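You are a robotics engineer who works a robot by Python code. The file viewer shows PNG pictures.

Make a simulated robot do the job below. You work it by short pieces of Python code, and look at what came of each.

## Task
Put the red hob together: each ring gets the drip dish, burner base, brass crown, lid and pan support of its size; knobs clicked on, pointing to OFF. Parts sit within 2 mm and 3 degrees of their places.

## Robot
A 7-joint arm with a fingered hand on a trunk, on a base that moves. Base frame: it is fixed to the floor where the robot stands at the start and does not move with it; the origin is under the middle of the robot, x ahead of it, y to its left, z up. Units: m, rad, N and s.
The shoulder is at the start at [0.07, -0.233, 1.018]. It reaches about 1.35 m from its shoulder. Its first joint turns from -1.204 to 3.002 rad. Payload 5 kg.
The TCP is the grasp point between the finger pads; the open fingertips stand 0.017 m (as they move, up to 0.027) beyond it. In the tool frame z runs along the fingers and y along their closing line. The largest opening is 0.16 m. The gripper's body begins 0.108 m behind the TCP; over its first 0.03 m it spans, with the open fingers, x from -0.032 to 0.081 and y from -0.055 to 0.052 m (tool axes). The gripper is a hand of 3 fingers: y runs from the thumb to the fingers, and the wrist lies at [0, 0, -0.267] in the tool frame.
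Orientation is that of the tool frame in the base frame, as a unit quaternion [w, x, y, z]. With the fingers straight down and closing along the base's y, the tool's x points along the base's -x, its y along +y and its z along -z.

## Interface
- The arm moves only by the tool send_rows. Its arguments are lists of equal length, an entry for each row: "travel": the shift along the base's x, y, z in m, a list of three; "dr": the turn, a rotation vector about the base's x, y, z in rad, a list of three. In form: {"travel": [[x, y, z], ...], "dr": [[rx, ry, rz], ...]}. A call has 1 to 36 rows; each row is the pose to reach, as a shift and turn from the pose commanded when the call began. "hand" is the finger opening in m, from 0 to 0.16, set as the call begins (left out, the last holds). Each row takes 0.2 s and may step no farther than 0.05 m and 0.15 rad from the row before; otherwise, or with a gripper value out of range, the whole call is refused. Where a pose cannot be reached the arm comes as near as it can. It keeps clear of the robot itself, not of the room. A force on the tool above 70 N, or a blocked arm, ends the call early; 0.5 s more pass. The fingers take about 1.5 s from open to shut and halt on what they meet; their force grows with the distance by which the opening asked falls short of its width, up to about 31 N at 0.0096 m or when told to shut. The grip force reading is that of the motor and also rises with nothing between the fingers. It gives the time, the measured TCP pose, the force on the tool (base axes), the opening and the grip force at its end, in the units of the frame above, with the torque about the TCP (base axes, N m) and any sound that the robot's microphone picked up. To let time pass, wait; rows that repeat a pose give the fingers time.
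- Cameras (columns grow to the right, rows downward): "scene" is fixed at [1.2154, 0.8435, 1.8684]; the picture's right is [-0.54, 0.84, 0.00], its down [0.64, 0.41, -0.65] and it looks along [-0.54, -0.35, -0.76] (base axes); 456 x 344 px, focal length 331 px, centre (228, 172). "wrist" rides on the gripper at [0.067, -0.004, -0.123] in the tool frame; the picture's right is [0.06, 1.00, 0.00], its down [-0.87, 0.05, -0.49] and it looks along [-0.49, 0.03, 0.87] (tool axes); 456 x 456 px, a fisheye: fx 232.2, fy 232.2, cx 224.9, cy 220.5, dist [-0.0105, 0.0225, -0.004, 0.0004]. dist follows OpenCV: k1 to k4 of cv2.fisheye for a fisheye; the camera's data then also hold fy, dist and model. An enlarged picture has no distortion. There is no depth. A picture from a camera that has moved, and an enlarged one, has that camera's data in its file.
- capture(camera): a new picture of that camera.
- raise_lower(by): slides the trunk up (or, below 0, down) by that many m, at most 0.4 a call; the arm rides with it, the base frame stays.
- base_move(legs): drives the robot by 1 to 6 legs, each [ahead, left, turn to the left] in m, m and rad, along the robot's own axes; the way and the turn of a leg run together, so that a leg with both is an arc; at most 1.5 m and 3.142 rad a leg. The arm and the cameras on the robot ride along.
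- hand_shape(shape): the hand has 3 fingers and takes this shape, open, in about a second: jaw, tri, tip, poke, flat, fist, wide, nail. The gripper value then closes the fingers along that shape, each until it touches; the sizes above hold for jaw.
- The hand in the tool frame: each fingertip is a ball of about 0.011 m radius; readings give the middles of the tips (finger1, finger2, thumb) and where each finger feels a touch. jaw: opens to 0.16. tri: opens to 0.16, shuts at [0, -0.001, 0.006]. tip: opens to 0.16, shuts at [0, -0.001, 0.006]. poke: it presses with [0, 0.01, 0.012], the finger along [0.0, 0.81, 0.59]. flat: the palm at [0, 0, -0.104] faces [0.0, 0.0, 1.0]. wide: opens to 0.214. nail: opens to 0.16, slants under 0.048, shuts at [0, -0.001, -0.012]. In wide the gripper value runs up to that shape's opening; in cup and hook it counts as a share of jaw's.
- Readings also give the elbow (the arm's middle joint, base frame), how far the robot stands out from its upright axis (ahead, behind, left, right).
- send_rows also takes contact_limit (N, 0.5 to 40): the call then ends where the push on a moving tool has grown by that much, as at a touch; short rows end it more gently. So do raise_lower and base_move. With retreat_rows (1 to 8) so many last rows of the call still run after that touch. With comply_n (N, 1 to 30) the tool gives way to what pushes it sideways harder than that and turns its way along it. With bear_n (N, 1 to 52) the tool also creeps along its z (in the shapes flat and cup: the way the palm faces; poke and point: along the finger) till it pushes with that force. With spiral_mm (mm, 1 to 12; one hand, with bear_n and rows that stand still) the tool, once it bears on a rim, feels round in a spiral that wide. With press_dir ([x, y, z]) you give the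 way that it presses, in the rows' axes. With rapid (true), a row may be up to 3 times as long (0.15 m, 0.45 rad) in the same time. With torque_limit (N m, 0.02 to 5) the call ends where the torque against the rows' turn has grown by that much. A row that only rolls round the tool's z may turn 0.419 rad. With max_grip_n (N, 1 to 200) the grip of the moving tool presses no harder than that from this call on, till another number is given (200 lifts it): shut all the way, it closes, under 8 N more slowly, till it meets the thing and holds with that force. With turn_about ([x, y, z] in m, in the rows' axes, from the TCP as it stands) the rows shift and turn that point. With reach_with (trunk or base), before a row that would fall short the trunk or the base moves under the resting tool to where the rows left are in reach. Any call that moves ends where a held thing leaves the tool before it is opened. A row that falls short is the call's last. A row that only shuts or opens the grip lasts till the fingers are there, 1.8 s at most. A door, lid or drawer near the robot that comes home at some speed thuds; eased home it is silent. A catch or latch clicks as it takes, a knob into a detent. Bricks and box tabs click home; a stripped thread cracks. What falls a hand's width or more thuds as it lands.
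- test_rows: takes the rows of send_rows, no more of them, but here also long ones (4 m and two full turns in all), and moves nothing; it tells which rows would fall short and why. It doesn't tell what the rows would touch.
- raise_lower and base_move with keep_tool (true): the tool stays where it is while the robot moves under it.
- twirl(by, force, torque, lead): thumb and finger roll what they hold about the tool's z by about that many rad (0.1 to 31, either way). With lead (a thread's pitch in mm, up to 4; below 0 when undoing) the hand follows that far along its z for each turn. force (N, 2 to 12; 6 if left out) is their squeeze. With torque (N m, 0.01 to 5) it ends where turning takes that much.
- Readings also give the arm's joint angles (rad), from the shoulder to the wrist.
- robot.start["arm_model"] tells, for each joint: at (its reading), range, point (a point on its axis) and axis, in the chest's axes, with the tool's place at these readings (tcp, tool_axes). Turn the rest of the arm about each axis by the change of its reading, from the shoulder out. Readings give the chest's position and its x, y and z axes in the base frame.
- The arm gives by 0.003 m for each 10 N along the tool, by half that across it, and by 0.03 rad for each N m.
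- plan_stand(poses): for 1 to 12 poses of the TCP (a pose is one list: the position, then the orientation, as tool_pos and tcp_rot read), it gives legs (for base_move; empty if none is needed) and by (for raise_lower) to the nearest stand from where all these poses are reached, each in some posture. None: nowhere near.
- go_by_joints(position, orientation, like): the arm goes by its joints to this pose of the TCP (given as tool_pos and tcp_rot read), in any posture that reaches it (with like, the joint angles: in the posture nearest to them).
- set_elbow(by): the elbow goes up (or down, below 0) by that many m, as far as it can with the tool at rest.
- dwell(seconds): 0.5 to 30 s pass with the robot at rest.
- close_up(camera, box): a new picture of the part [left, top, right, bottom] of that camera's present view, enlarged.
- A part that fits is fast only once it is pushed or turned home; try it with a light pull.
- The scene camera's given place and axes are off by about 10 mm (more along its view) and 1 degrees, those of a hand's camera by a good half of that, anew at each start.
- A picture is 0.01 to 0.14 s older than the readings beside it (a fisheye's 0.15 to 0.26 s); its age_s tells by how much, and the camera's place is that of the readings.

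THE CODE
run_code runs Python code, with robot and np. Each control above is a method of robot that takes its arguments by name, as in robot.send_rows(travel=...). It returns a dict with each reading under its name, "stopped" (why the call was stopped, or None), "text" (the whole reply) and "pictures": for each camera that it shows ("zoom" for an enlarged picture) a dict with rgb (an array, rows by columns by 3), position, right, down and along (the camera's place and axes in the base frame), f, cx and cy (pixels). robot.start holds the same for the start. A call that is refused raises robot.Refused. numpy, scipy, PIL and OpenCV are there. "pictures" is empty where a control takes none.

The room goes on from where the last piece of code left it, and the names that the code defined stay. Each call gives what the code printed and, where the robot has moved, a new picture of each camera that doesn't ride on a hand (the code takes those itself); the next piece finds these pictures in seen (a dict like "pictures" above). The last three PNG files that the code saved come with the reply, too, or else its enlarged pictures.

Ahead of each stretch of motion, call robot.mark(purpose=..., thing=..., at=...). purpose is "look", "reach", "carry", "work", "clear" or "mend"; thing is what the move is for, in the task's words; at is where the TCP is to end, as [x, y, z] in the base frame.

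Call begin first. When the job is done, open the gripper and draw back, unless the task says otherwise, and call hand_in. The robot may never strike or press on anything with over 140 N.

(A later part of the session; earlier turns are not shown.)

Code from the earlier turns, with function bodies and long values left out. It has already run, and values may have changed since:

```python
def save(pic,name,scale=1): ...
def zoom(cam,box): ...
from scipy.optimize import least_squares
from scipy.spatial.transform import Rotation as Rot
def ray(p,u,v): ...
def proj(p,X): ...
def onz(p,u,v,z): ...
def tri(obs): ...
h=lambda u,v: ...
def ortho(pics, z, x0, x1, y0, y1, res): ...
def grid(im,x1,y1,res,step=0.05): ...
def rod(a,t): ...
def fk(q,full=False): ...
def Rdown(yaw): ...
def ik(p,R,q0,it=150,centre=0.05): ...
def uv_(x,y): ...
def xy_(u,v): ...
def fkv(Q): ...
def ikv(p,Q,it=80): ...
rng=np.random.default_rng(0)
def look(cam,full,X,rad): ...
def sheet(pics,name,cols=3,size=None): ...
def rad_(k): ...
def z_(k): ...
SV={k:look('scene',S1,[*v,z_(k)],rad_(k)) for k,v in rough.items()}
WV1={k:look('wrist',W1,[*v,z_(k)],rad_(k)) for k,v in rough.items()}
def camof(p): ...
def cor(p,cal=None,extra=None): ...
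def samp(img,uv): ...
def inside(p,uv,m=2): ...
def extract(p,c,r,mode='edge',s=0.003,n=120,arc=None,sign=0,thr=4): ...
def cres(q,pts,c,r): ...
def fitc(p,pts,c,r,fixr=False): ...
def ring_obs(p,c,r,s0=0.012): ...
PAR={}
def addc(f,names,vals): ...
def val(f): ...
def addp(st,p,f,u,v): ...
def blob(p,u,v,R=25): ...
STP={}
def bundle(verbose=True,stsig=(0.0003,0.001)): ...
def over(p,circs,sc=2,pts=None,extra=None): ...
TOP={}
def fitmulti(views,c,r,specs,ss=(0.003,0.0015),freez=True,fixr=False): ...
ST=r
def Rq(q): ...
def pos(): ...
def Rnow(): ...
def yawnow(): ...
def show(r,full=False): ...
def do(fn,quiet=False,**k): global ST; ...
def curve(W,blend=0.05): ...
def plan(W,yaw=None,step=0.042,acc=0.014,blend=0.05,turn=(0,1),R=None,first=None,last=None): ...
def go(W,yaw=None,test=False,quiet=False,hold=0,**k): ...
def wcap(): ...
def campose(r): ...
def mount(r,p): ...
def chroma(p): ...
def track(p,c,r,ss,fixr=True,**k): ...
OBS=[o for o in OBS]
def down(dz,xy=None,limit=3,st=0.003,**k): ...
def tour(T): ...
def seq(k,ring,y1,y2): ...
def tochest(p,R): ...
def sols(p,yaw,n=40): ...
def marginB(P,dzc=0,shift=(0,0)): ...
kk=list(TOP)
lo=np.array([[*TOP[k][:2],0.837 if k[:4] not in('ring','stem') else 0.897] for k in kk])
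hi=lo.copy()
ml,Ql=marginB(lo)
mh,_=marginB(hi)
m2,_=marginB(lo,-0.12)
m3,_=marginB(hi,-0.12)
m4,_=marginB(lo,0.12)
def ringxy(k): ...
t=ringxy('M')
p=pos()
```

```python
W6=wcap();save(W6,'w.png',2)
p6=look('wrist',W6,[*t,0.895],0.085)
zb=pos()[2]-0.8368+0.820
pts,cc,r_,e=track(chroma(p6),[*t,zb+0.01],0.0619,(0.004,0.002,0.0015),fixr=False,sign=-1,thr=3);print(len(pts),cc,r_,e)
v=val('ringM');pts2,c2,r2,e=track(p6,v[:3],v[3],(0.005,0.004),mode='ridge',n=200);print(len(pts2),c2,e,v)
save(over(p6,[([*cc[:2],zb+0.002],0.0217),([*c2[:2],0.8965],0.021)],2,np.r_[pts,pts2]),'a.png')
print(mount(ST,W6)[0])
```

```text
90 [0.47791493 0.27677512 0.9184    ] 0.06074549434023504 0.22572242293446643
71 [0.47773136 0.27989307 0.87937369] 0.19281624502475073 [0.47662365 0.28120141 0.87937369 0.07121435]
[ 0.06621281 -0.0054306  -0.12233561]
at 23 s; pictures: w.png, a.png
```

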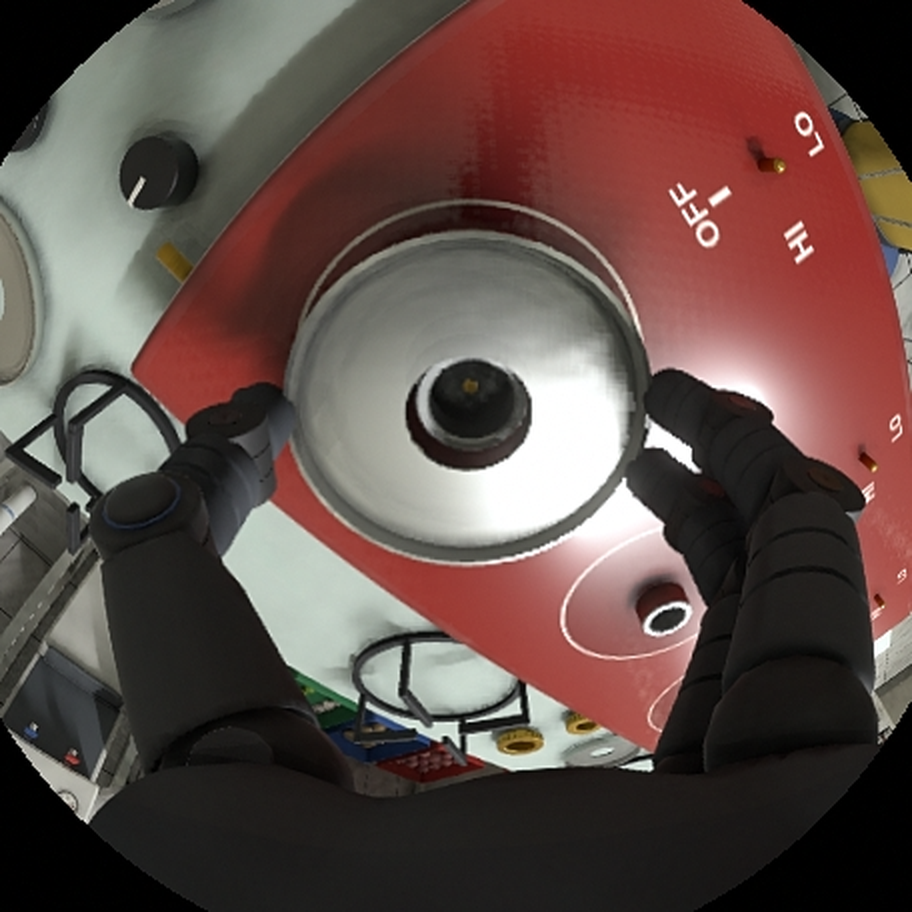

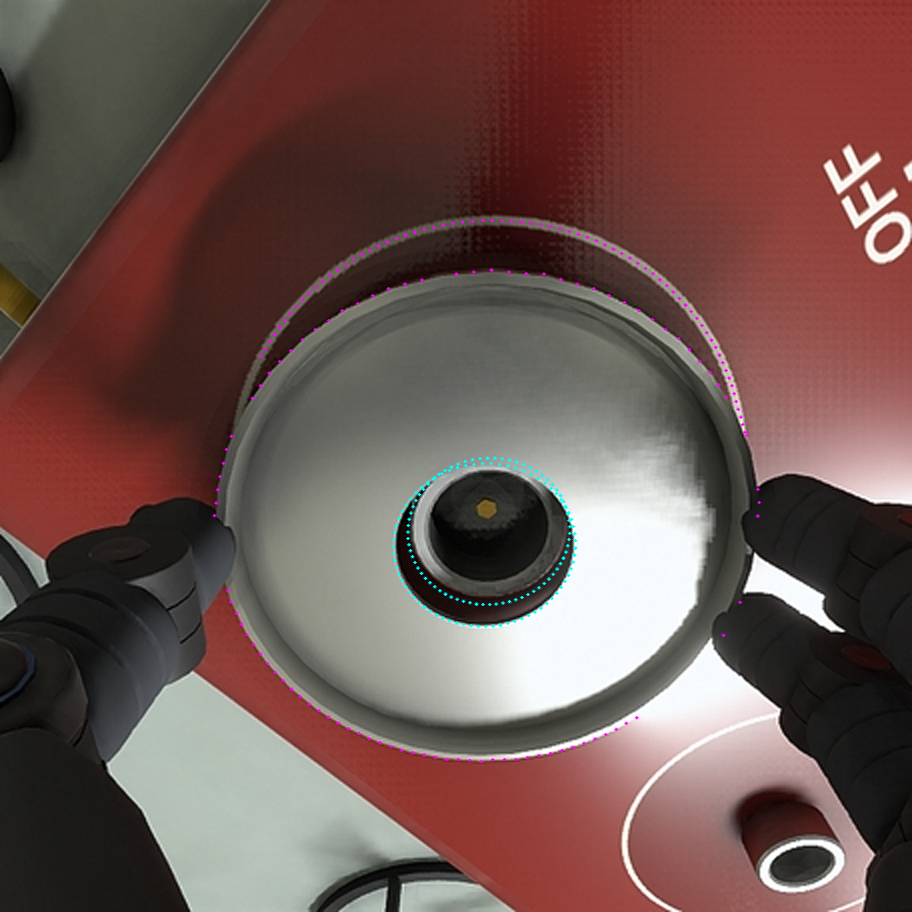

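```python
def basis(tl):
    n=np.array([tl[0],tl[1],1.]);n/=np.linalg.norm(n);e1=np.cross([0,1,0],n);e1/=np.linalg.norm(e1);return np.array([e1,np.cross(n,e1),n])
def local(q,x):
    """camera expressed in the part's frame (x: centre xyz, tilt xy)"""
    B=basis(x[3:5]);l=dict(q);l['position']=B@(q['position']-x[:3])
    for k in('right','down','along'):l[k]=B@q[k]
    l['fixed']=True;return l
_cor=cor
def cor(p,cal=None,extra=None):
    return p if p.get('fixed') else _cor(p,cal,extra)
def fitpart(items,x0,ss=(0.003,0.0015,0.001),sig=(0.02,0.02,0.003,0.03,0.03),verbose=True):
    """items: (picture, dz, r, extract-args). x: origin of the part + tilt"""
    x=np.array(x0,float);x0=x.copy()
    for s in ss:
        P=[extract(local(cor(p),x),[0,0,dz],r,s=s,**k) for p,dz,r,k in items]
        Q=[cor(it[0]) for it in items]
        def f(x):return np.concatenate([cres(local(q,x),pt,[0,0,it[1]],it[2]) for q,pt,it in zip(Q,P,items) if len(pt)]+[(x-x0)/sig*1.0])
        so=least_squares(f,x,loss='cauchy',f_scale=0.5,x_scale=[1e-3]*3+[1e-2]*2);x=so.x
    if verbose:print('fit',x[:3].round(4),'tilt deg',np.degrees(x[3:]).round(1),'n',[len(p) for p in P],'med',[round(float(np.median(np.abs(cres(local(q,x),pt,[0,0,it[1]],it[2])))),2) if len(pt) else None for q,pt,it in zip(Q,P,items)])
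    return x,P
def showfit(items,x,P,sc=2):
    ims={}
    for (p,dz,r,k),pt in zip(items,P):
        key=p.get('key',id(p));e=ims.setdefault(id(p['position']),[None,[],[]])
        if p['rgb'].dtype==np.uint8:e[0]=p
        e[1].append(([0,0,dz],r));e[2]+=list(pt)
    return [over(local(cor(e[0]),x),e[1],sc,e[2] or None) for e in ims.values() if e[0] is not None]
S3=robot.capture(camera='scene')['pictures']['scene'];s6=look('scene',S3,[*t,0.91],0.08)
it=[(chroma(p6),0.010,0.0619,dict(sign=-1)),(p6,0.002,0.0217,dict(sign=1,arc=('near',100)))]
x,P=fitpart(it,[*cc[:2],zb,0,0])
it2=[(chroma(s6),0.010,0.0619,dict(sign=-1,arc=('far',80))),(s6,0.0,0.0619,dict(arc=('near',80))),(s6,0.002,0.0217,dict(arc=('near',90)))]
x2,P2=fitpart(it2,x)
x3,P3=fitpart(it+it2,x)
sheet(showfit(it+it2,x3,P3),'a.png',2);print(pos(),zb)
```

```text
fit [0.4784 0.278  0.906 ] tilt deg [ 0.2 -0.1] n [105, 59] med [0.18, 0.24]
fit [0.4749 0.2777 0.906 ] tilt deg [-0.3 -0.1] n [50, 49, 60] med [0.26, 0.25, 0.45]
fit [0.4782 0.2779 0.9073] tilt deg [ 1.6 -0.1] n [104, 62, 50, 21, 30] med [0.39, 0.62, 0.91, 1.64, 1.66]
[0.474  0.2792 0.9252] 0.9084
at 23 s; pictures: a.png
```

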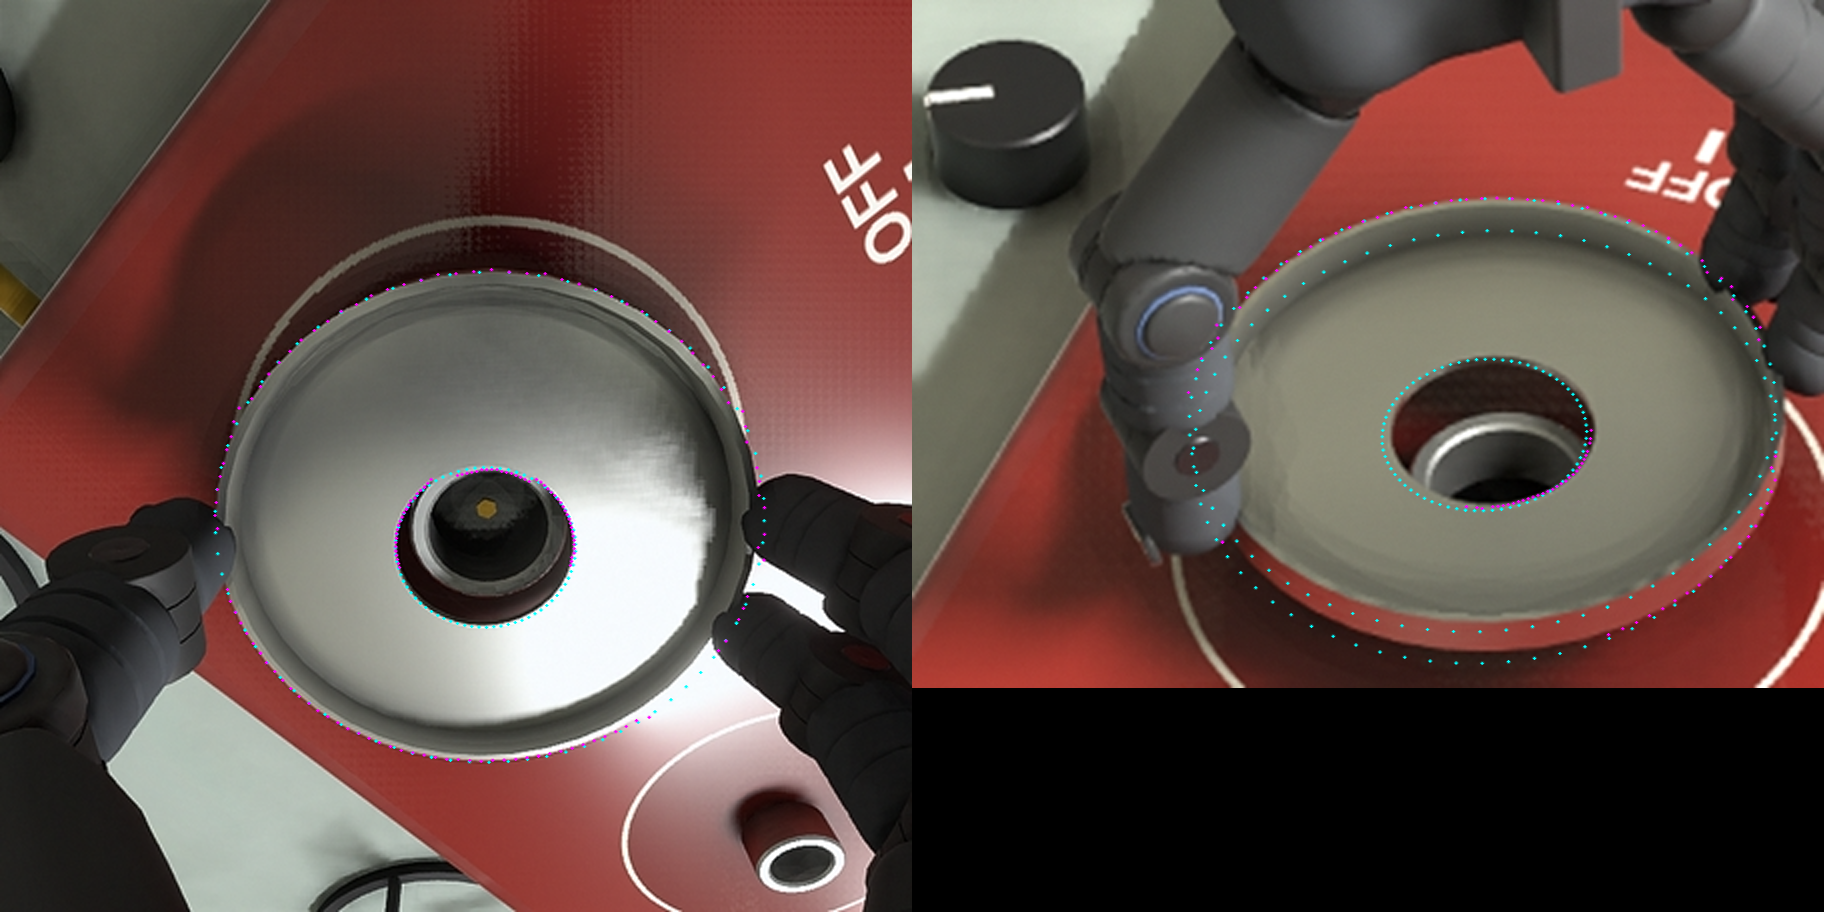

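```python
CR=dict(S=0.015,M=0.020,L=0.025)
SC={k:look('scene',S3,TOP['ring'+k],0.035) for k in 'SL'};SC['M']=SV['ringM']
ims=[]
for k in 'MSL':
    X=TOP['ring'+k]
    addc('cupo'+k,['cup'+k+'.x','cup'+k+'.y','cup.z','cupo'+k+'.r'],[X[0],X[1],0.896,CR[k]+0.0005])
    addc('cupi'+k,['cup'+k+'.x','cup'+k+'.y','cup.z','cupi'+k+'.r'],[X[0],X[1],0.896,CR[k]-0.0035])
    for st,p in(('S',SC[k]),('W1',WV1['ring'+k])):
        P=[]
        for f,sg in(('cupo'+k,-1),('cupi'+k,1)):
            v=val(f);pts,c_,r_,e=track(p,v[:3],v[3],(0.0018,0.001,0.0008),fixr=False,sign=sg,thr=3);print(st,f,len(pts),c_.round(4),round(r_,4),round(e,2))
            OBS.append(dict(st=st,p=p,f=f,pts=pts,sig=2));P+=list(pts)
        im=over(p,[],4 if p['f']<3000 else 2,P);u=proj(cor(p),X)*(4 if p['f']<3000 else 2);u=np.maximum(u.astype(int),300)
        ims.append(im[u[1]-300:u[1]+300,u[0]-300:u[0]+300])
sheet(ims[::2]+ims[1::2],'a.png',3)
WV6={k:look('wrist',W6,X,rad) for k,(X,rad) in dict(ringS=(TOP['ringS'],0.07),stemM=(TOP['stemM']+[0.01,0,-0.01],0.035),knob2=(TOP['knob2'],0.03),cup=(TOP['ringM'],0.03)).items()}
sheet([over(WV6['ringS'],[(val('ringS')[:3],val('ringS')[3])],1),over(WV6['stemM'],[(val('stemMt'),0.0002)],1),over(WV6['knob2'],[(val('knob2p'),0.0002)],1),WV6['cup']],'b.png',4)
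```

```text
S cupoM 120 [0.4781 0.2826 0.896 ] 0.0209 0.22
S cupiM 120 [0.4781 0.2825 0.896 ] 0.0159 0.19
W1 cupoM 120 [0.4757 0.2819 0.896 ] 0.0208 0.19
W1 cupiM 119 [0.4758 0.2819 0.896 ] 0.0159 0.16
S cupoS 109 [0.4348 0.4567 0.896 ] 0.0158 0.23
S cupiS 112 [0.4347 0.4567 0.896 ] 0.011 0.17
W1 cupoS 106 [0.4328 0.4562 0.896 ] 0.0153 0.46
W1 cupiS 111 [0.4325 0.4559 0.896 ] 0.0111 0.36
S cupoL 66 [0.3883 0.6403 0.896 ] 0.025 0.24
S cupiL 58 [0.3889 0.6412 0.896 ] 0.0216 0.42
W1 cupoL 120 [0.3877 0.6397 0.896 ] 0.0249 0.13
W1 cupiL 112 [0.3876 0.6398 0.896 ] 0.0218 0.17
at 23 s; pictures: a.png, b.png
```

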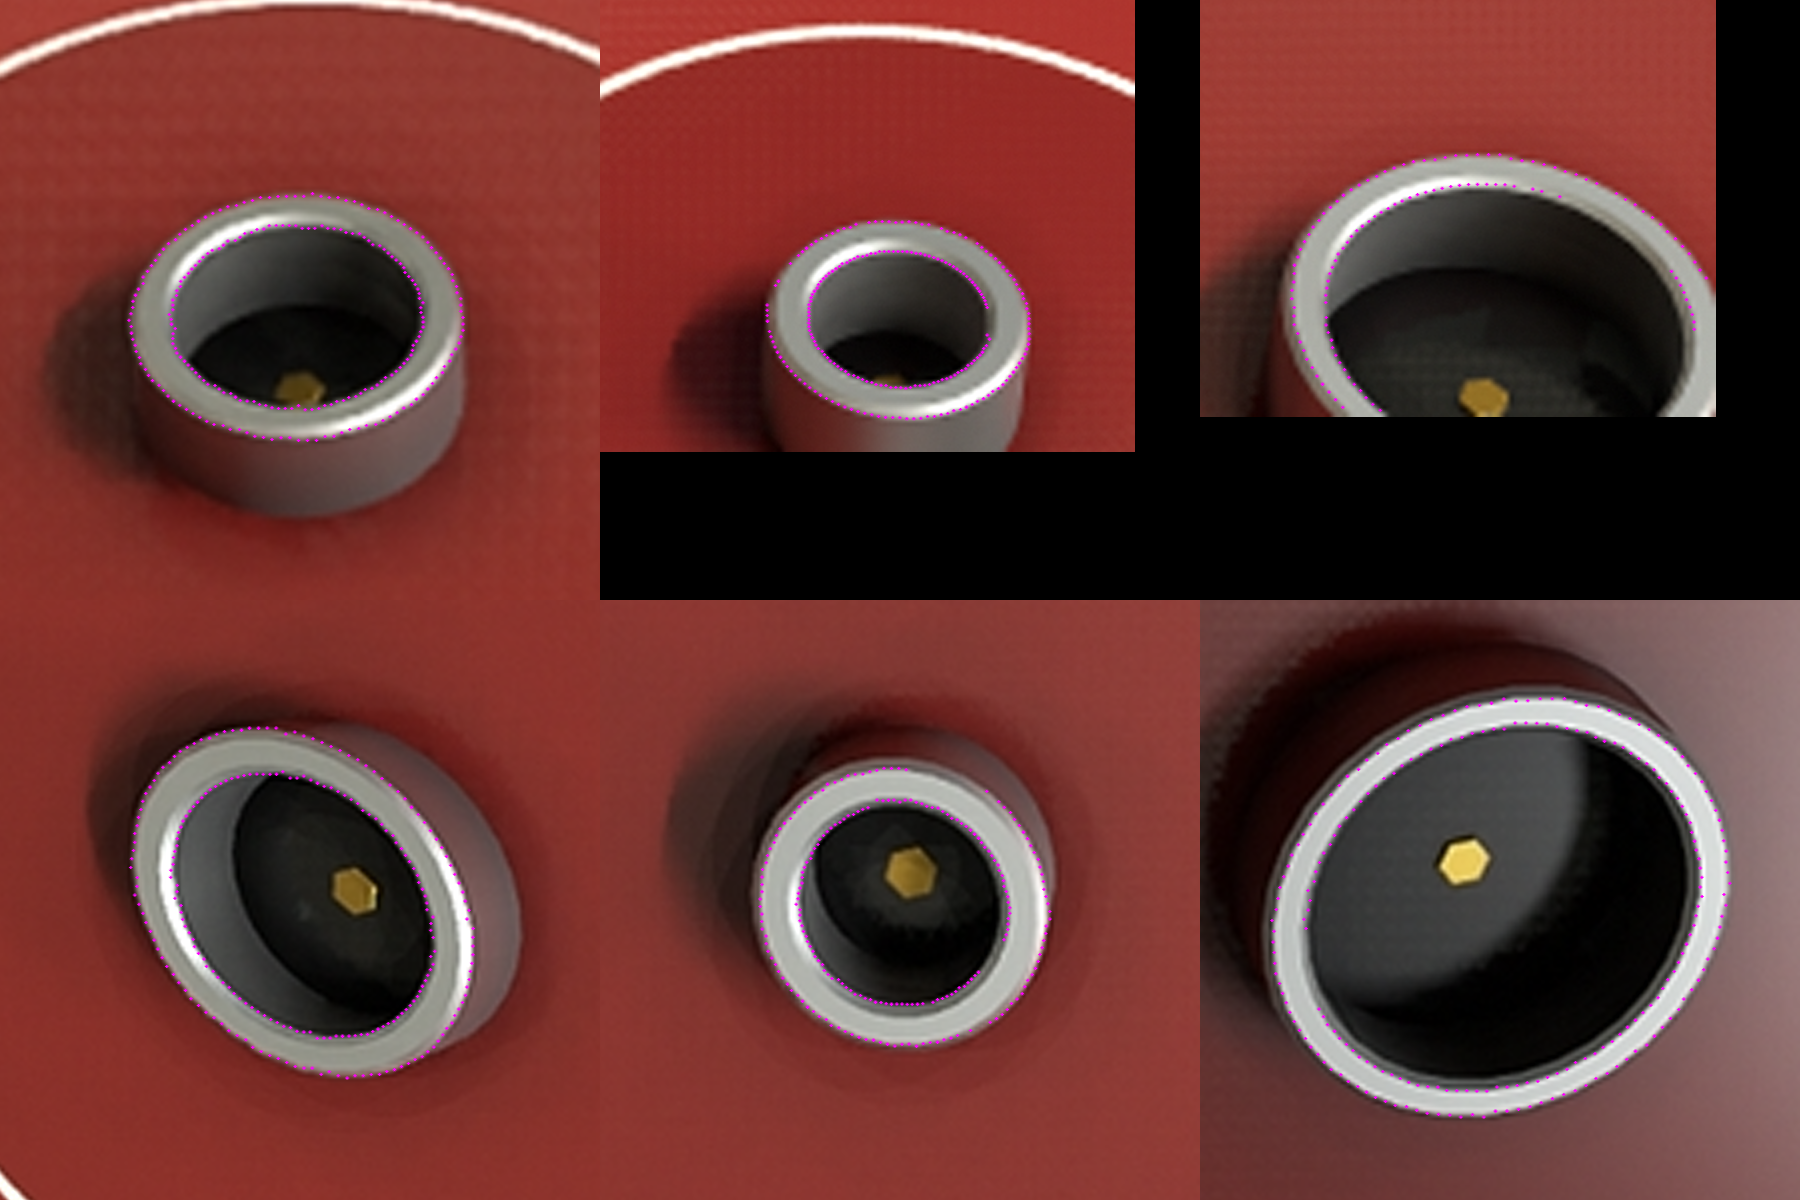

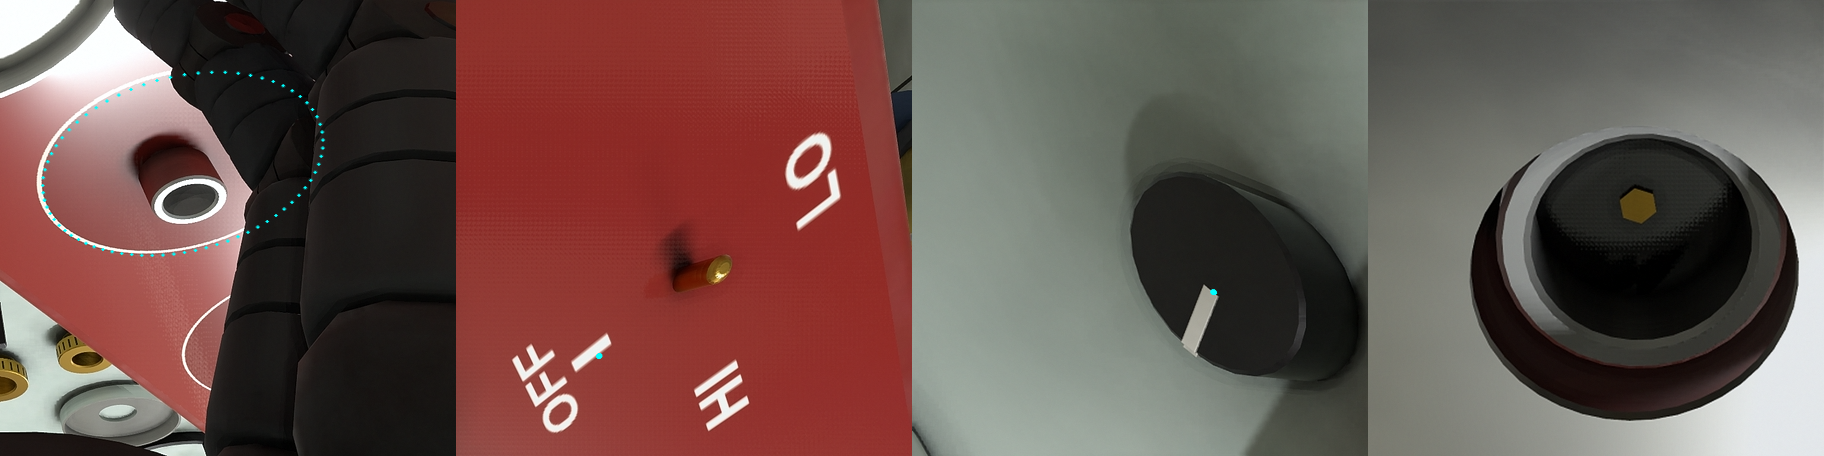

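```python
OBS.append(dict(st='W6',p=p6,f='ringM',pts=pts2))
v=val('ringS');pts,c_,r_,e=track(WV6['ringS'],v[:3],v[3],(0.006,0.004),mode='ridge',n=200);print(len(pts),c_,e);OBS.append(dict(st='W6',p=WV6['ringS'],f='ringS',pts=pts))
addp('W6',WV6['stemM'],'stemMt',*blob(WV6['stemM'],135,352));addp('W6',WV6['knob2'],'knob2p',299.5,290.5)
def jet(p,X):
    u,v=proj(cor(p),X);a=p['rgb'].astype(float);R=int(p['f']*0.007/np.linalg.norm(X-p['position']))+3
    g=(a[...,0]+a[...,1])/2-a[...,2];yy,xx=np.mgrid[:g.shape[0],:g.shape[1]];m=(xx+.5-u)**2+(yy+.5-v)**2<R*R
    m&=g>0.5*g[m].max();return xx[m].mean()+.5,yy[m].mean()+.5
for k in 'MSL':
    addc('jet'+k,['cup'+k+'.x','cup'+k+'.y','jet.z'],[0,0,0.882]);X=np.r_[ringxy(k),0.882]
    addp('W1',WV1['ring'+k],'jet'+k,*jet(WV1['ring'+k],X))
    if k=='L':addp('S',SC[k],'jet'+k,*jet(SC[k],X))
addp('W6',WV6['cup'],'jetM',*jet(WV6['cup'],np.r_[ringxy('M'),0.882]))
bundle(True,(0.0006,0.0015))
def stp(p,st):
    q=_cor(p,extra=STP[st]);q['fixed']=True;return q
def cray(p,c,r,ss=(0.003,0.0015,0.001),**k):
    pts,c_,r_,e=track(p,c,r,ss,fixr=False,**k);print('   ',len(pts),c_.round(4),round(r_,4),round(e,2));q=cor(p);return (q,*proj(q,c_))
o1=cray(stp(chroma(p6),'W6'),[0.477,0.278,0.918],0.061,sign=-1)
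o2=cray(stp(WV6['cup'],'W6'),[0.477,0.278,0.9098],0.0215,sign=1,ss=(0.001,0.0007))
o3=cray(chroma(s6),[0.477,0.279,0.918],0.0615,sign=-1)
o4=cray(chroma(s6),[0.477,0.279,0.9098],0.0215,sign=1)
print(tri([o1,o3]),tri([o2,o4]))
```

```text
104 [0.43379054 0.45269426 0.87937369] 0.13761020458766252
scene [  0.3 -10.4  10.9   8.4 -20.4 -17.9] [2.2 1.5 2.1 1.  1.3 1.2]
wrist [-9.6 -1.3 -1.2 -7.4 -1.2 -2.3] [1.1 1.1 0.9 1.1 1.1 1.4]
bad: []
{'cup.z': (0.8942, 0.6), 'cupL.x': (0.3887, 1.2), 'cupL.y': (0.6414, 1.2), 'cupM.x': (0.4782, 1.1), 'cupM.y': (0.2819, 1.2), 'cupS.x': (0.4344, 1.1), 'cupS.y': (0.4568, 1.1), 'cupiL.r': (0.0218, 0.1), 'cupiM.r': (0.0159, 0.1), 'cupiS.r': (0.0112, 0.1), 'cupoL.r': (0.0251, 0.1), 'cupoM.r': (0.0209, 0.1), 'cupoS.r': (0.0156, 0.1), 'dishL.R': (0.0719, 0.1), 'dishL.r': (0.0266, 0.1), 'dishL.x': (0.754, 1.3), 'dishL.y': (0.0693, 1.4), 'dishM.R': (0.0619, 0.1), 'dishM.r': (0.0217, 0.1), 'dishM.x': (0.6803, 1.2), 'dishM.y': (0.3888, 1.3), 'dishS.R': (0.052, 0.1), 'dishS.r': (0.0166, 0.1), 'dishS.x': (0.5497, 1.4), 'dishS.y': (0.8401, 1.3), 'dishfloor.z': (0.8218, 0.5), 'dishrim.z': (0.83, 0.5), 'hob.z': (0.8794, 0.5), 'jet.z': (0.88, 0.6), 'knob.z': (0.8414, 0.6), 'knob1p.x': (0.4023, 1.2), 'knob1p.y': (0.0755, 1.2), 'knob2p.x': (0.5731, 1.3), 'knob2p.y': (0.1203, 1.3), 'knob3p.x': (0.174, 1.4), 'knob3p.y': (0.8635, 1.3), 'ringL.r': (0.0812, 0.1), 'ringL.x': (0.3885, 1.2), 'ringL.y': (0.641, 1.2), 'ringM.r': (0.0713, 0.1), 'ringM.x': (0.4781, 1.1), 'ringM.y': (0.2817, 1.2), 'ringS.r': (0.0613, 0.1), 'ringS.x': (0.4345, 1.1), 'ringS.y': (0.4565, 1.1), 'stemLt.x': (0.2653, 1.2), 'stemLt.y': (0.61, 1.2), 'stemMt.x': (0.3549, 1.2), 'stemMt.y': (0.2511, 1.2), 'stemSt.x': (0.3113, 1.2), 'stemSt.y': (0.4258, 1.1), 'sup.z': (0.8786, 0.5), 'uL1.x': (0.6266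, 1.2), 'uL1.y': (0.4777, 1.2), 'uL2.x': (0.5625, 1.2), 'uL2.y': (0.566, 1.2), 'uL3.x': (0.7153, 1.3), 'uL3.y': (0.5419, 1.3), 'uL4.x': (0.6517, 1.3), 'uL4.y': (0.6305, 1.3)}
{'W0': [-0.0, 0.0, 0.1, -0.4, -0.2, -0.4], 'W1': [0.1, -0.5, 0.2, -0.1, 0.8, -0.7], 'W2': [-0.9, -0.2, 0.3, -0.2, -0.2, 0.9], 'W6': [0.7, 0.7, -0.6, 0.4, -0.4, 0.1]}
    90 [0.4788 0.2796 0.918 ] 0.0617 0.22
    98 [0.4789 0.2797 0.9098] 0.0217 0.12
    93 [0.4782 0.2794 0.918 ] 0.0619 0.27
    86 [0.4791 0.2802 0.9098] 0.0208 0.48
(array([0.47861424, 0.27954417, 0.91832687]), array([0.0001, 0.0001])) (array([0.47886445, 0.27994826, 0.90939137]), array([0.0001, 0.0001]))
at 23 s; pictures: none, as the robot has not moved
```

```python
def nudge(d,n=3,**k):
    d=np.array(d,float);f=np.arange(1,n+1)/n;f=0.5*f+0.5*f*f*(3-2*f)
    return do('send_rows',travel=np.outer(f,d).round(5).tolist(),dr=[[0,0,0]]*n,**k)
r=nudge([-0.0006,0.0022,-0.010])
```

```text
t: 24.0; tool_pos: [0.4745, 0.2819, 0.9142]; force: [-0.8, 0.0, -0.4]; torque: [0.02, 0.01, 0.0]; gripper_width: 0.11; finger_force: 14.9; fingertips: [[0.015, 0.0638, 0.0059], [-0.0156, 0.0646, 0.0059], [0.0001, -0.0729, 0.0052]]; touch: [[0.0132, 0.0554, 0.0056], [-0.0148, 0.0562, 0.0061], [-0.0014, -0.0636, 0.0071]]; joint angles: [-0.581, 2.14, 0.075, 1.936, -0.876, 0.237, 0.094]; joints allow a turn about the tool's z of: [2.967, -3.316] | yaw 59.08 lean [ 1.  -1.7]
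at 24 s; pictures: scene
```

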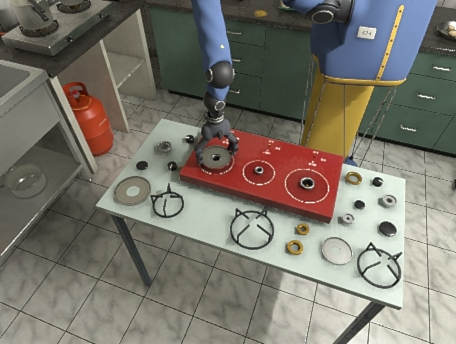

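```python
def ringin(W,k,ss=(0.005,0.004)):
    v=val('ring'+k);p=look('wrist',W,v[:3],v[3]+0.012)
    pts,c_,r_,e=track(p,v[:3],v[3],ss,mode='ridge',n=200);return c_,p,pts,e
def dishoff(k,zb):
    W=wcap();cr,pr,pts,e=ringin(W,k);ph=look('wrist',W,[*ringxy(k),zb],CR[k]+0.012)
    rh=PAR['dish'+k+'.r'];R_=PAR['dish'+k+'.R']
    p1,c1,r1,e1=track(chroma(pr),[*cr[:2],zb+0.01],R_,(0.004,0.002,0.001),fixr=False,sign=-1)
    p2,c2,r2,e2=track(ph,[*c1[:2],zb+0.0018],rh,(0.0012,0.0007),fixr=False,sign=1)
    j=onz(cor(ph),*jet(ph,np.r_[cr[:2],PAR['jet.z']]),PAR['jet.z'])
    print('ring',cr.round(4),len(pts),round(e,2),'jet',j.round(4));print('rim',c1.round(4),round(r1,4),len(p1),round(e1,2),'hole',c2.round(4),round(r2,4),len(p2),round(e2,2))
    sheet([over(pr,[],1,np.r_[pts,p1]),over(ph,[],1,p2)],'a.png',2)
    return j[:2]-c2[:2]
d=dishoff('M',pos()[2]-0.0168);print(d)
```

```text
ring [0.4785 0.2827 0.8794] 72 0.59 jet [0.4778 0.2814 0.88  ]
rim [0.4779 0.2812 0.9074] 0.061 94 0.25 hole [0.4781 0.2812 0.8992] 0.0214 118 0.14
[-0.00029552  0.00016472]
at 24 s; pictures: a.png
```

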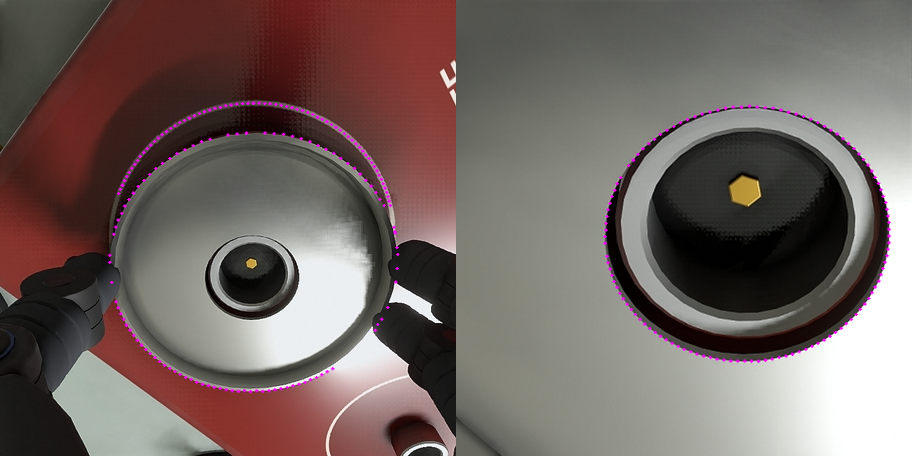

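```python
r=down(0.021,pos()[:2]+d,limit=3,st=0.004)
```

```text
t: 25.8; tool_pos: [0.4746, 0.2837, 0.8989]; force: [-1.0, 0.0, -1.0]; torque: [-0.02, 0.05, 0.0]; gripper_width: 0.1099; finger_force: 15.1; fingertips: [[0.015, 0.0638, 0.0059], [-0.0156, 0.0646, 0.0059], [0.0001, -0.0729, 0.0052]]; touch: [[0.0134, 0.0574, 0.0073], [-0.015, 0.0572, 0.0059], [-0.0008, -0.0636, 0.0074]]; joint angles: [-0.614, 2.136, 0.084, 1.929, -0.859, 0.222, 0.096]; joints allow a turn about the tool's z of: [2.967, -3.316]; stopped in row 6: the force on the tool changed by as much as was asked; the commanded pose now lies on the row's line, as far along as the tool got | yaw 59.08 lean [ 2.7 -0.8]
at 26 s; pictures: scene
```

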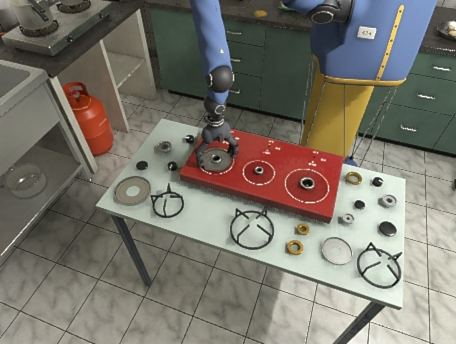

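```python
p=pos()
robot.mark(purpose='clear',thing='medium drip dish',at=[p[0],p[1],p[2]+0.18])
r=do('send_rows',travel=[[0,0,0]]*2,dr=[[0,0,0]]*2,hand=0.145)
r=do('raise_lower',by=0.18)
m,Q=marginB(np.array([[0.754,0.0693,0.92],[0.754,0.0693,0.837]]));print(m,Q.round(2))
m,Q=marginB(lo);print(m.round(2));m,Q=marginB(hi);print(m.round(2))
```

```text
t: 27.4; tool_pos: [0.4746, 0.2838, 0.8991]; force: [0.8, 0.0, 0.6]; mean force: [-0.12, -0.03, -0.05]; torque: [0.01, 0.03, 0.0]; gripper_width: 0.1452; finger_force: 0.1; fingertips: [[0.0148, 0.0842, 0.006], [-0.0149, 0.0833, 0.006], [0.0001, -0.0849, 0.0052]]; joint angles: [-0.614, 2.136, 0.084, 1.929, -0.859, 0.22, 0.096]; joints allow a turn about the tool's z of: [2.967, -3.316] | yaw 59.08 lean [ 2.7 -0.8]
t: 30.1; tool_pos: [0.4759, 0.2822, 1.0775]; force: [0.6, 1.0, 0.5]; torque: [-0.03, -0.01, -0.01]; gripper_width: 0.1452; finger_force: 0.1; fingertips: [[0.0148, 0.0842, 0.006], [-0.0149, 0.0833, 0.006], [0.0001, -0.0849, 0.0052]]; joint angles: [-0.618, 2.133, 0.087, 1.93, -0.86, 0.215, 0.098] | yaw 59.08 lean [ 2.7 -0.8]
[0.33069513 0.18983531] [[ 1.41  0.88 -2.15  0.43 -1.14  0.58 -0.02]
 [ 1.28  0.79 -2.38  0.32 -0.85  0.82 -0.51]]
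[0.22 0.37 0.35 0.36 0.37 0.36 0.49 0.37 0.37 0.42 0.53 0.43 0.37 0.33 0.33 0.34 0.36 0.31 0.33 0.37 0.36 0.37 0.37 0.31]
[0.24 0.28 0.32 0.31 0.32 0.36 0.2  0.37 0.35 0.22 0.24 0.21 0.37 0.22 0.27 0.32 0.19 0.23 0.28 0.36 0.35 0.3  0.26 0.3 ]
at 30 s; pictures: scene
```

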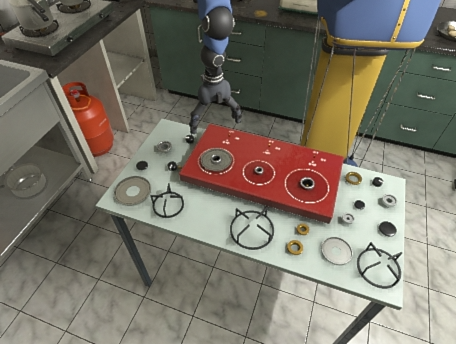

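```python
def scap():return robot.capture(camera='scene')['pictures']['scene']
def station(st,W,keys='MSL',ticks=True):
    """add the ring circles, ticks and jets that this wrist picture shows"""
    for k in keys:
        v=val('ring'+k)
        try:
            p=look('wrist',W,v[:3],v[3]+0.012);pts,c_,r_,e=track(p,v[:3],v[3],(0.005,0.004),fixr=False,mode='ridge',n=160)
        except Exception as ex:print(k,'no ring',ex);continue
        print(st,k,len(pts),((c_-v[:3])*1e3).round(1),round((r_-v[3])*1e3,1),round(e,2))
        if len(pts)>50 and e<0.4:OBS.append(dict(st=st,p=p,f='ring'+k,pts=pts))
W7=wcap();station('W7',W7)
S4=scap();s7=look('scene',S4,val('ringM')[:3],0.085);p7=look('wrist',W7,val('ringM')[:3],0.085)
o1=cray(chroma(p7),[*ringxy('M'),0.8895],0.0615,sign=-1);o2=cray(chroma(s7),[*ringxy('M'),0.8895],0.0615,sign=-1);print(tri([o1,o2]),ringxy('M'))
sheet([p7,s7],'a.png',2,800);save(W7,'w.png',2)
```

```text
W7 M 160 [0.7 0.4 0. ] -0.5 0.11
W7 S 136 [ 0.8 -0.5  0. ] -0.4 0.07
W7 L 97 [ 0.8 -1.2  0. ] -0.2 0.03
    119 [0.4794 0.2831 0.8895] 0.0618 0.16
    97 [0.4776 0.2817 0.8895] 0.0624 0.3
(array([0.47916143, 0.28274074, 0.89147788]), array([0.0001, 0.0001])) [0.47812149 0.28173992]
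at 30 s; pictures: a.png, w.png
```

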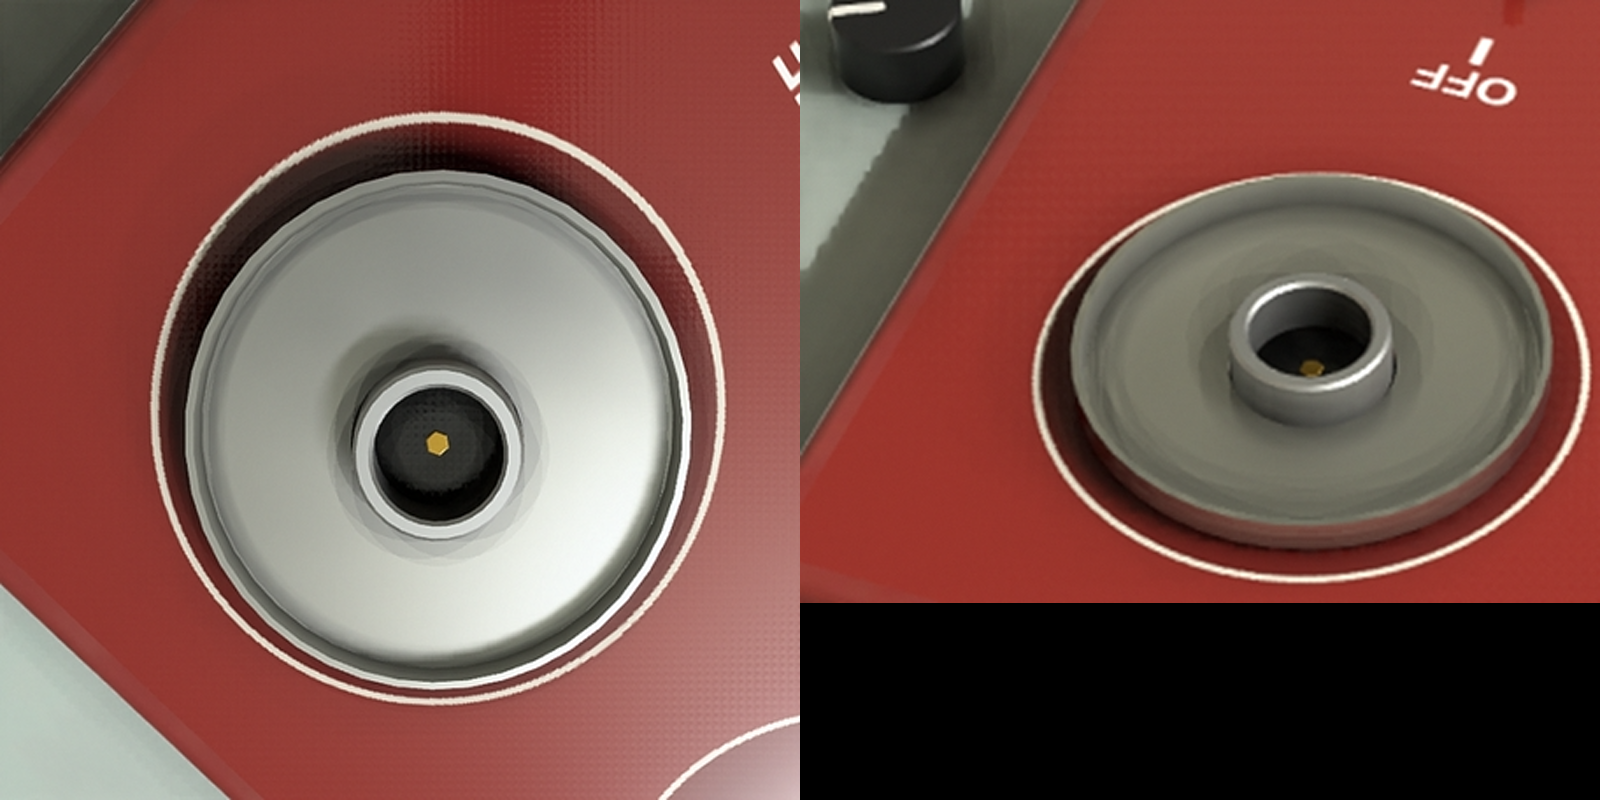

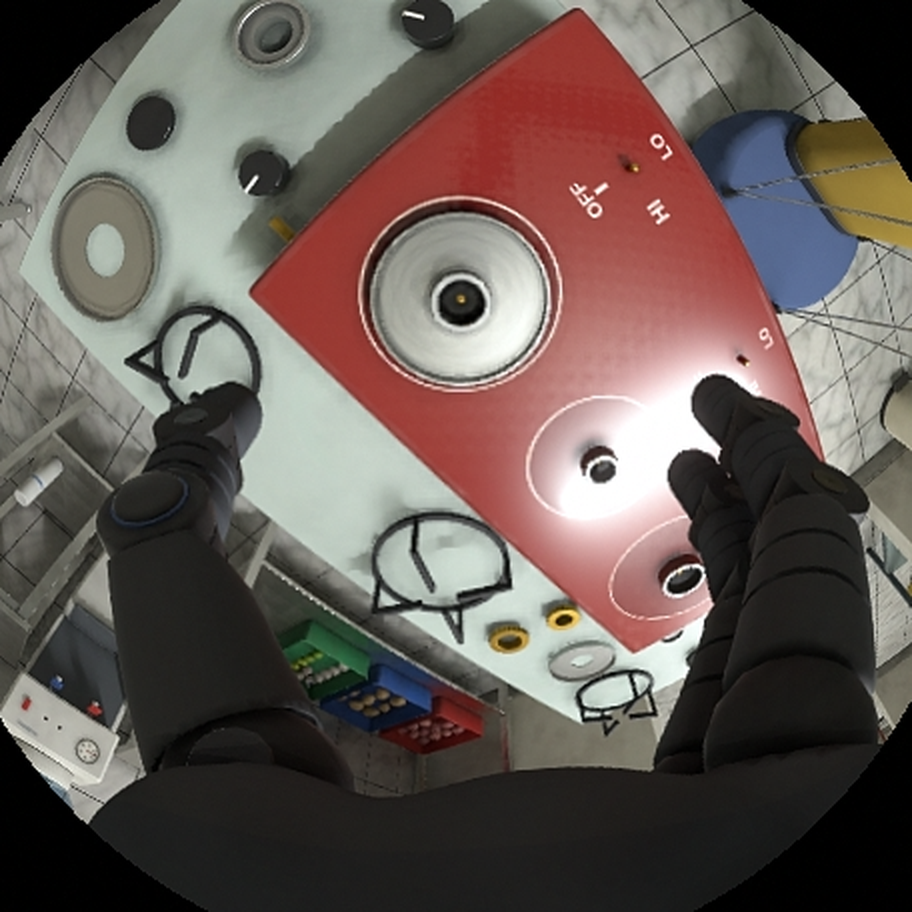

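```python
bundle(False,(0.0007,0.0015));print(STP['W7']*1e3,PAR['hob.z'],ringxy('M'))
q7=stp(p7,'W7')
o1=cray(chroma(q7),[*ringxy('M'),0.8895],0.0615,sign=-1)
s7b=look('scene',S4,[*ringxy('M'),0.885],0.066)
c0=onz(o1[0],o1[1],o1[2],0.8895)
ims=[over(s7b,[([*c0[:2],0.8894],0.0619),([*c0[:2],0.8794],0.0619),([*c0[:2],0.8812],0.0217)],3)]
save(ims[0],'a.png')
```

```text
scene [  0.9 -10.4  11.8   8.3 -20.4 -17.9] [2.3 1.5 2.3 1.  1.3 1.3]
wrist [-8.9 -0.9 -1.2 -7.  -1.3 -2.3] [1.2 1.1 0.9 1.  1.1 1.5]
bad: []
[ 0.28175163  0.24191968 -1.45249634  0.59781561 -0.32689348  0.6083601 ] 0.8793914909607234 [0.47798332 0.28244351]
    120 [0.4785 0.2834 0.8895] 0.0621 0.16
at 30 s; pictures: a.png
```

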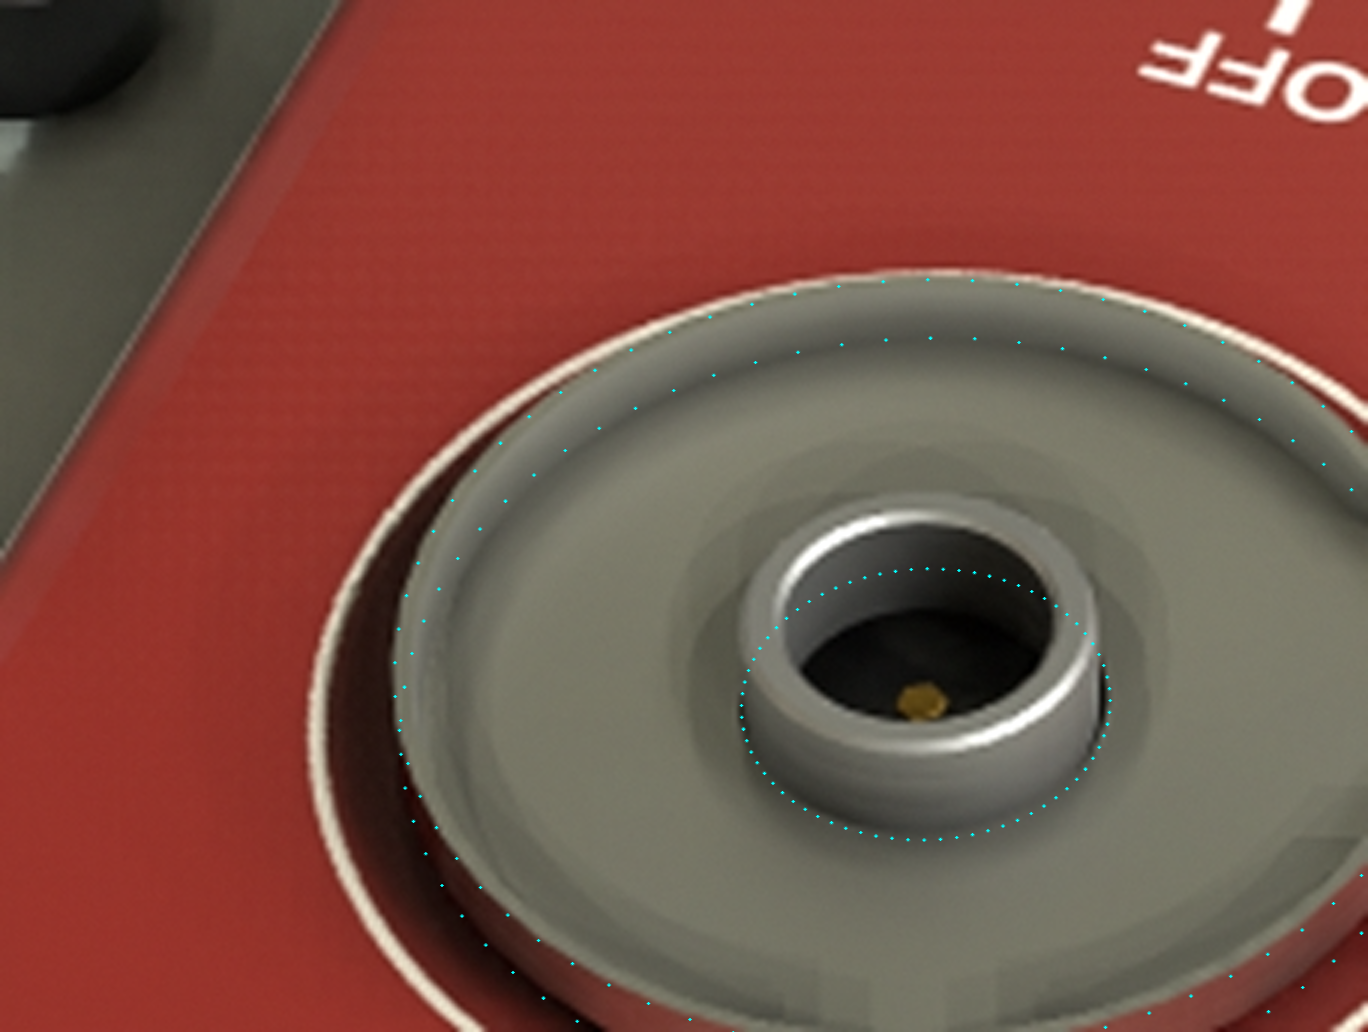

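```python
def look(cam,full,X,rad):
    X=np.array(X,float);a=np.linspace(0,2*np.pi,16,endpoint=False)
    P=np.concatenate([X+np.c_[rad*np.cos(a),rad*np.sin(a),np.full(16,dz)] for dz in(-rad*0.2,rad*0.2)])
    uv=proj(cor(full),P);lo=uv.min(0);hi=uv.max(0);H,W=full['rgb'].shape[:2]
    c=(lo+hi)/2;s=np.maximum((hi-lo)/2,10)
    return zoom(cam,[float(b) for b in[max(0,c[0]-s[0]),max(0,c[1]-s[1]),min(W,c[0]+s[0]),min(H,c[1]+s[1])]])
def quat(R):
    q=Rot.from_matrix(R).as_quat();return [float(q[3]),float(q[0]),float(q[1]),float(q[2])]
c=[PAR['dishL.x'],PAR['dishL.y']];print(c)
for mm,q,l in sols([*c,0.99],59,80)[:5]:print(round(mm,2),q.round(2),l.round(2))
like=[s[1] for s in sols([*c,0.99],59,80) if s[1][2]<-1.5 and s[1][4]<0][0]
robot.mark(purpose='reach',thing='large drip dish',at=[*c,0.837])
r=do('go_by_joints',position=[*c,0.99],orientation=quat(Rdown(np.radians(59))),like=[float(a) for a in like]);print(r['elbow'],r['trunk travel left (down, up)'])
```

```text
[0.753665781442564, 0.07018889869435478]
0.31 [1.59 0.63 2.24 0.6  1.16 0.55 1.24] [ 0.5  -0.59 -0.01]
0.24 [ 1.55  0.95 -2.14  0.56 -1.23  0.49 -0.86] [ 0.42 -0.67 -0.02]
0.18 [ 0.74  0.6   0.55  0.91  0.01 -1.83 -2.92] [ 0.4  -0.56 -0.31]
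0.18 [ 0.82  0.63  0.73  0.76 -0.85 -1.83 -2.2 ] [ 0.41 -0.58 -0.27]
0.18 [ 0.78  0.63  0.35  0.82  0.66 -1.83  2.82] [ 0.4  -0.57 -0.29]
t: 41.1; tool_pos: [0.7531, 0.0702, 0.9915]; force: [-0.4, 0.7, -1.2]; torque: [0.05, -0.02, 0.03]; gripper_width: 0.1452; finger_force: 0.1; fingertips: [[0.0148, 0.0842, 0.006], [-0.0149, 0.0833, 0.006], [0.0001, -0.0849, 0.0052]]; joint angles: [1.567, 0.997, -2.07, 0.625, -1.25, 0.396, -0.855] | yaw 59.08 lean [0.8 2.7]
[0.3256, 0.1264, 1.4584] [-0.868, 0.072]
at 41 s; pictures: scene
```

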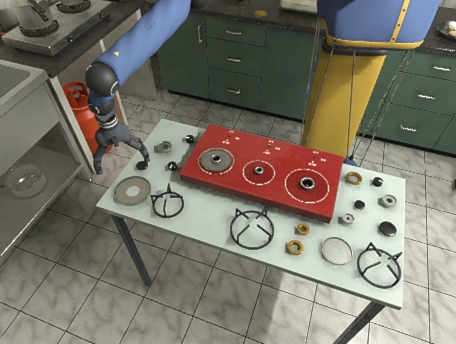

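```python
up=[]
tour(seq('dishL','ringL',59,59)+seq('dishS','ringS',59,59)[:3])
tour(seq('supM','ringM',59,59)+seq('lidL','stemL',59,14)[:3])
tour(seq('knob1','stemM',-50,14)+seq('baseL','stemS',14,14))
W8=wcap();p8=look('wrist',W8,[*c,0.825],0.085)
for f,sg in(('dishLrim',1),('dishLhole',-1)):
    v=val(f);pts,c_,r_,e=track(chroma(p8),v[:3],v[3],(0.004,0.002,0.0015),fixr=False,sign=sg,thr=3);print(f,len(pts),c_.round(4),round(r_,4),round(e,2));OBS.append(dict(st='W8',p=p8,f=f,pts=pts,sig=1.5))
station('W8',W8,'M')
save(W8,'w.png',2)
```

```text
every row is in reach
fingertips at the last pose, as now bent (base frame): [[0.469, 0.869, 0.953], [0.486, 0.894, 0.953], [0.622, 0.795, 0.954]]
every row is in reach
fingertips at the last pose, as now bent (base frame): [[0.287, 0.989, 0.953], [0.303, 1.014, 0.953], [0.439, 0.915, 0.954]]
every row is in reach
fingertips at the last pose, as now bent (base frame): [[0.251, 0.497, 0.953], [0.28, 0.503, 0.953], [0.306, 0.336, 0.954]]
dishLrim 117 [0.7515 0.0694 0.83  ] 0.0717 0.22
dishLhole 114 [0.7515 0.0694 0.8218] 0.0266 0.21
W8 M 50 [-1.1 -2.5  0. ] -0.6 0.09
at 41 s; pictures: scene, w.png
```

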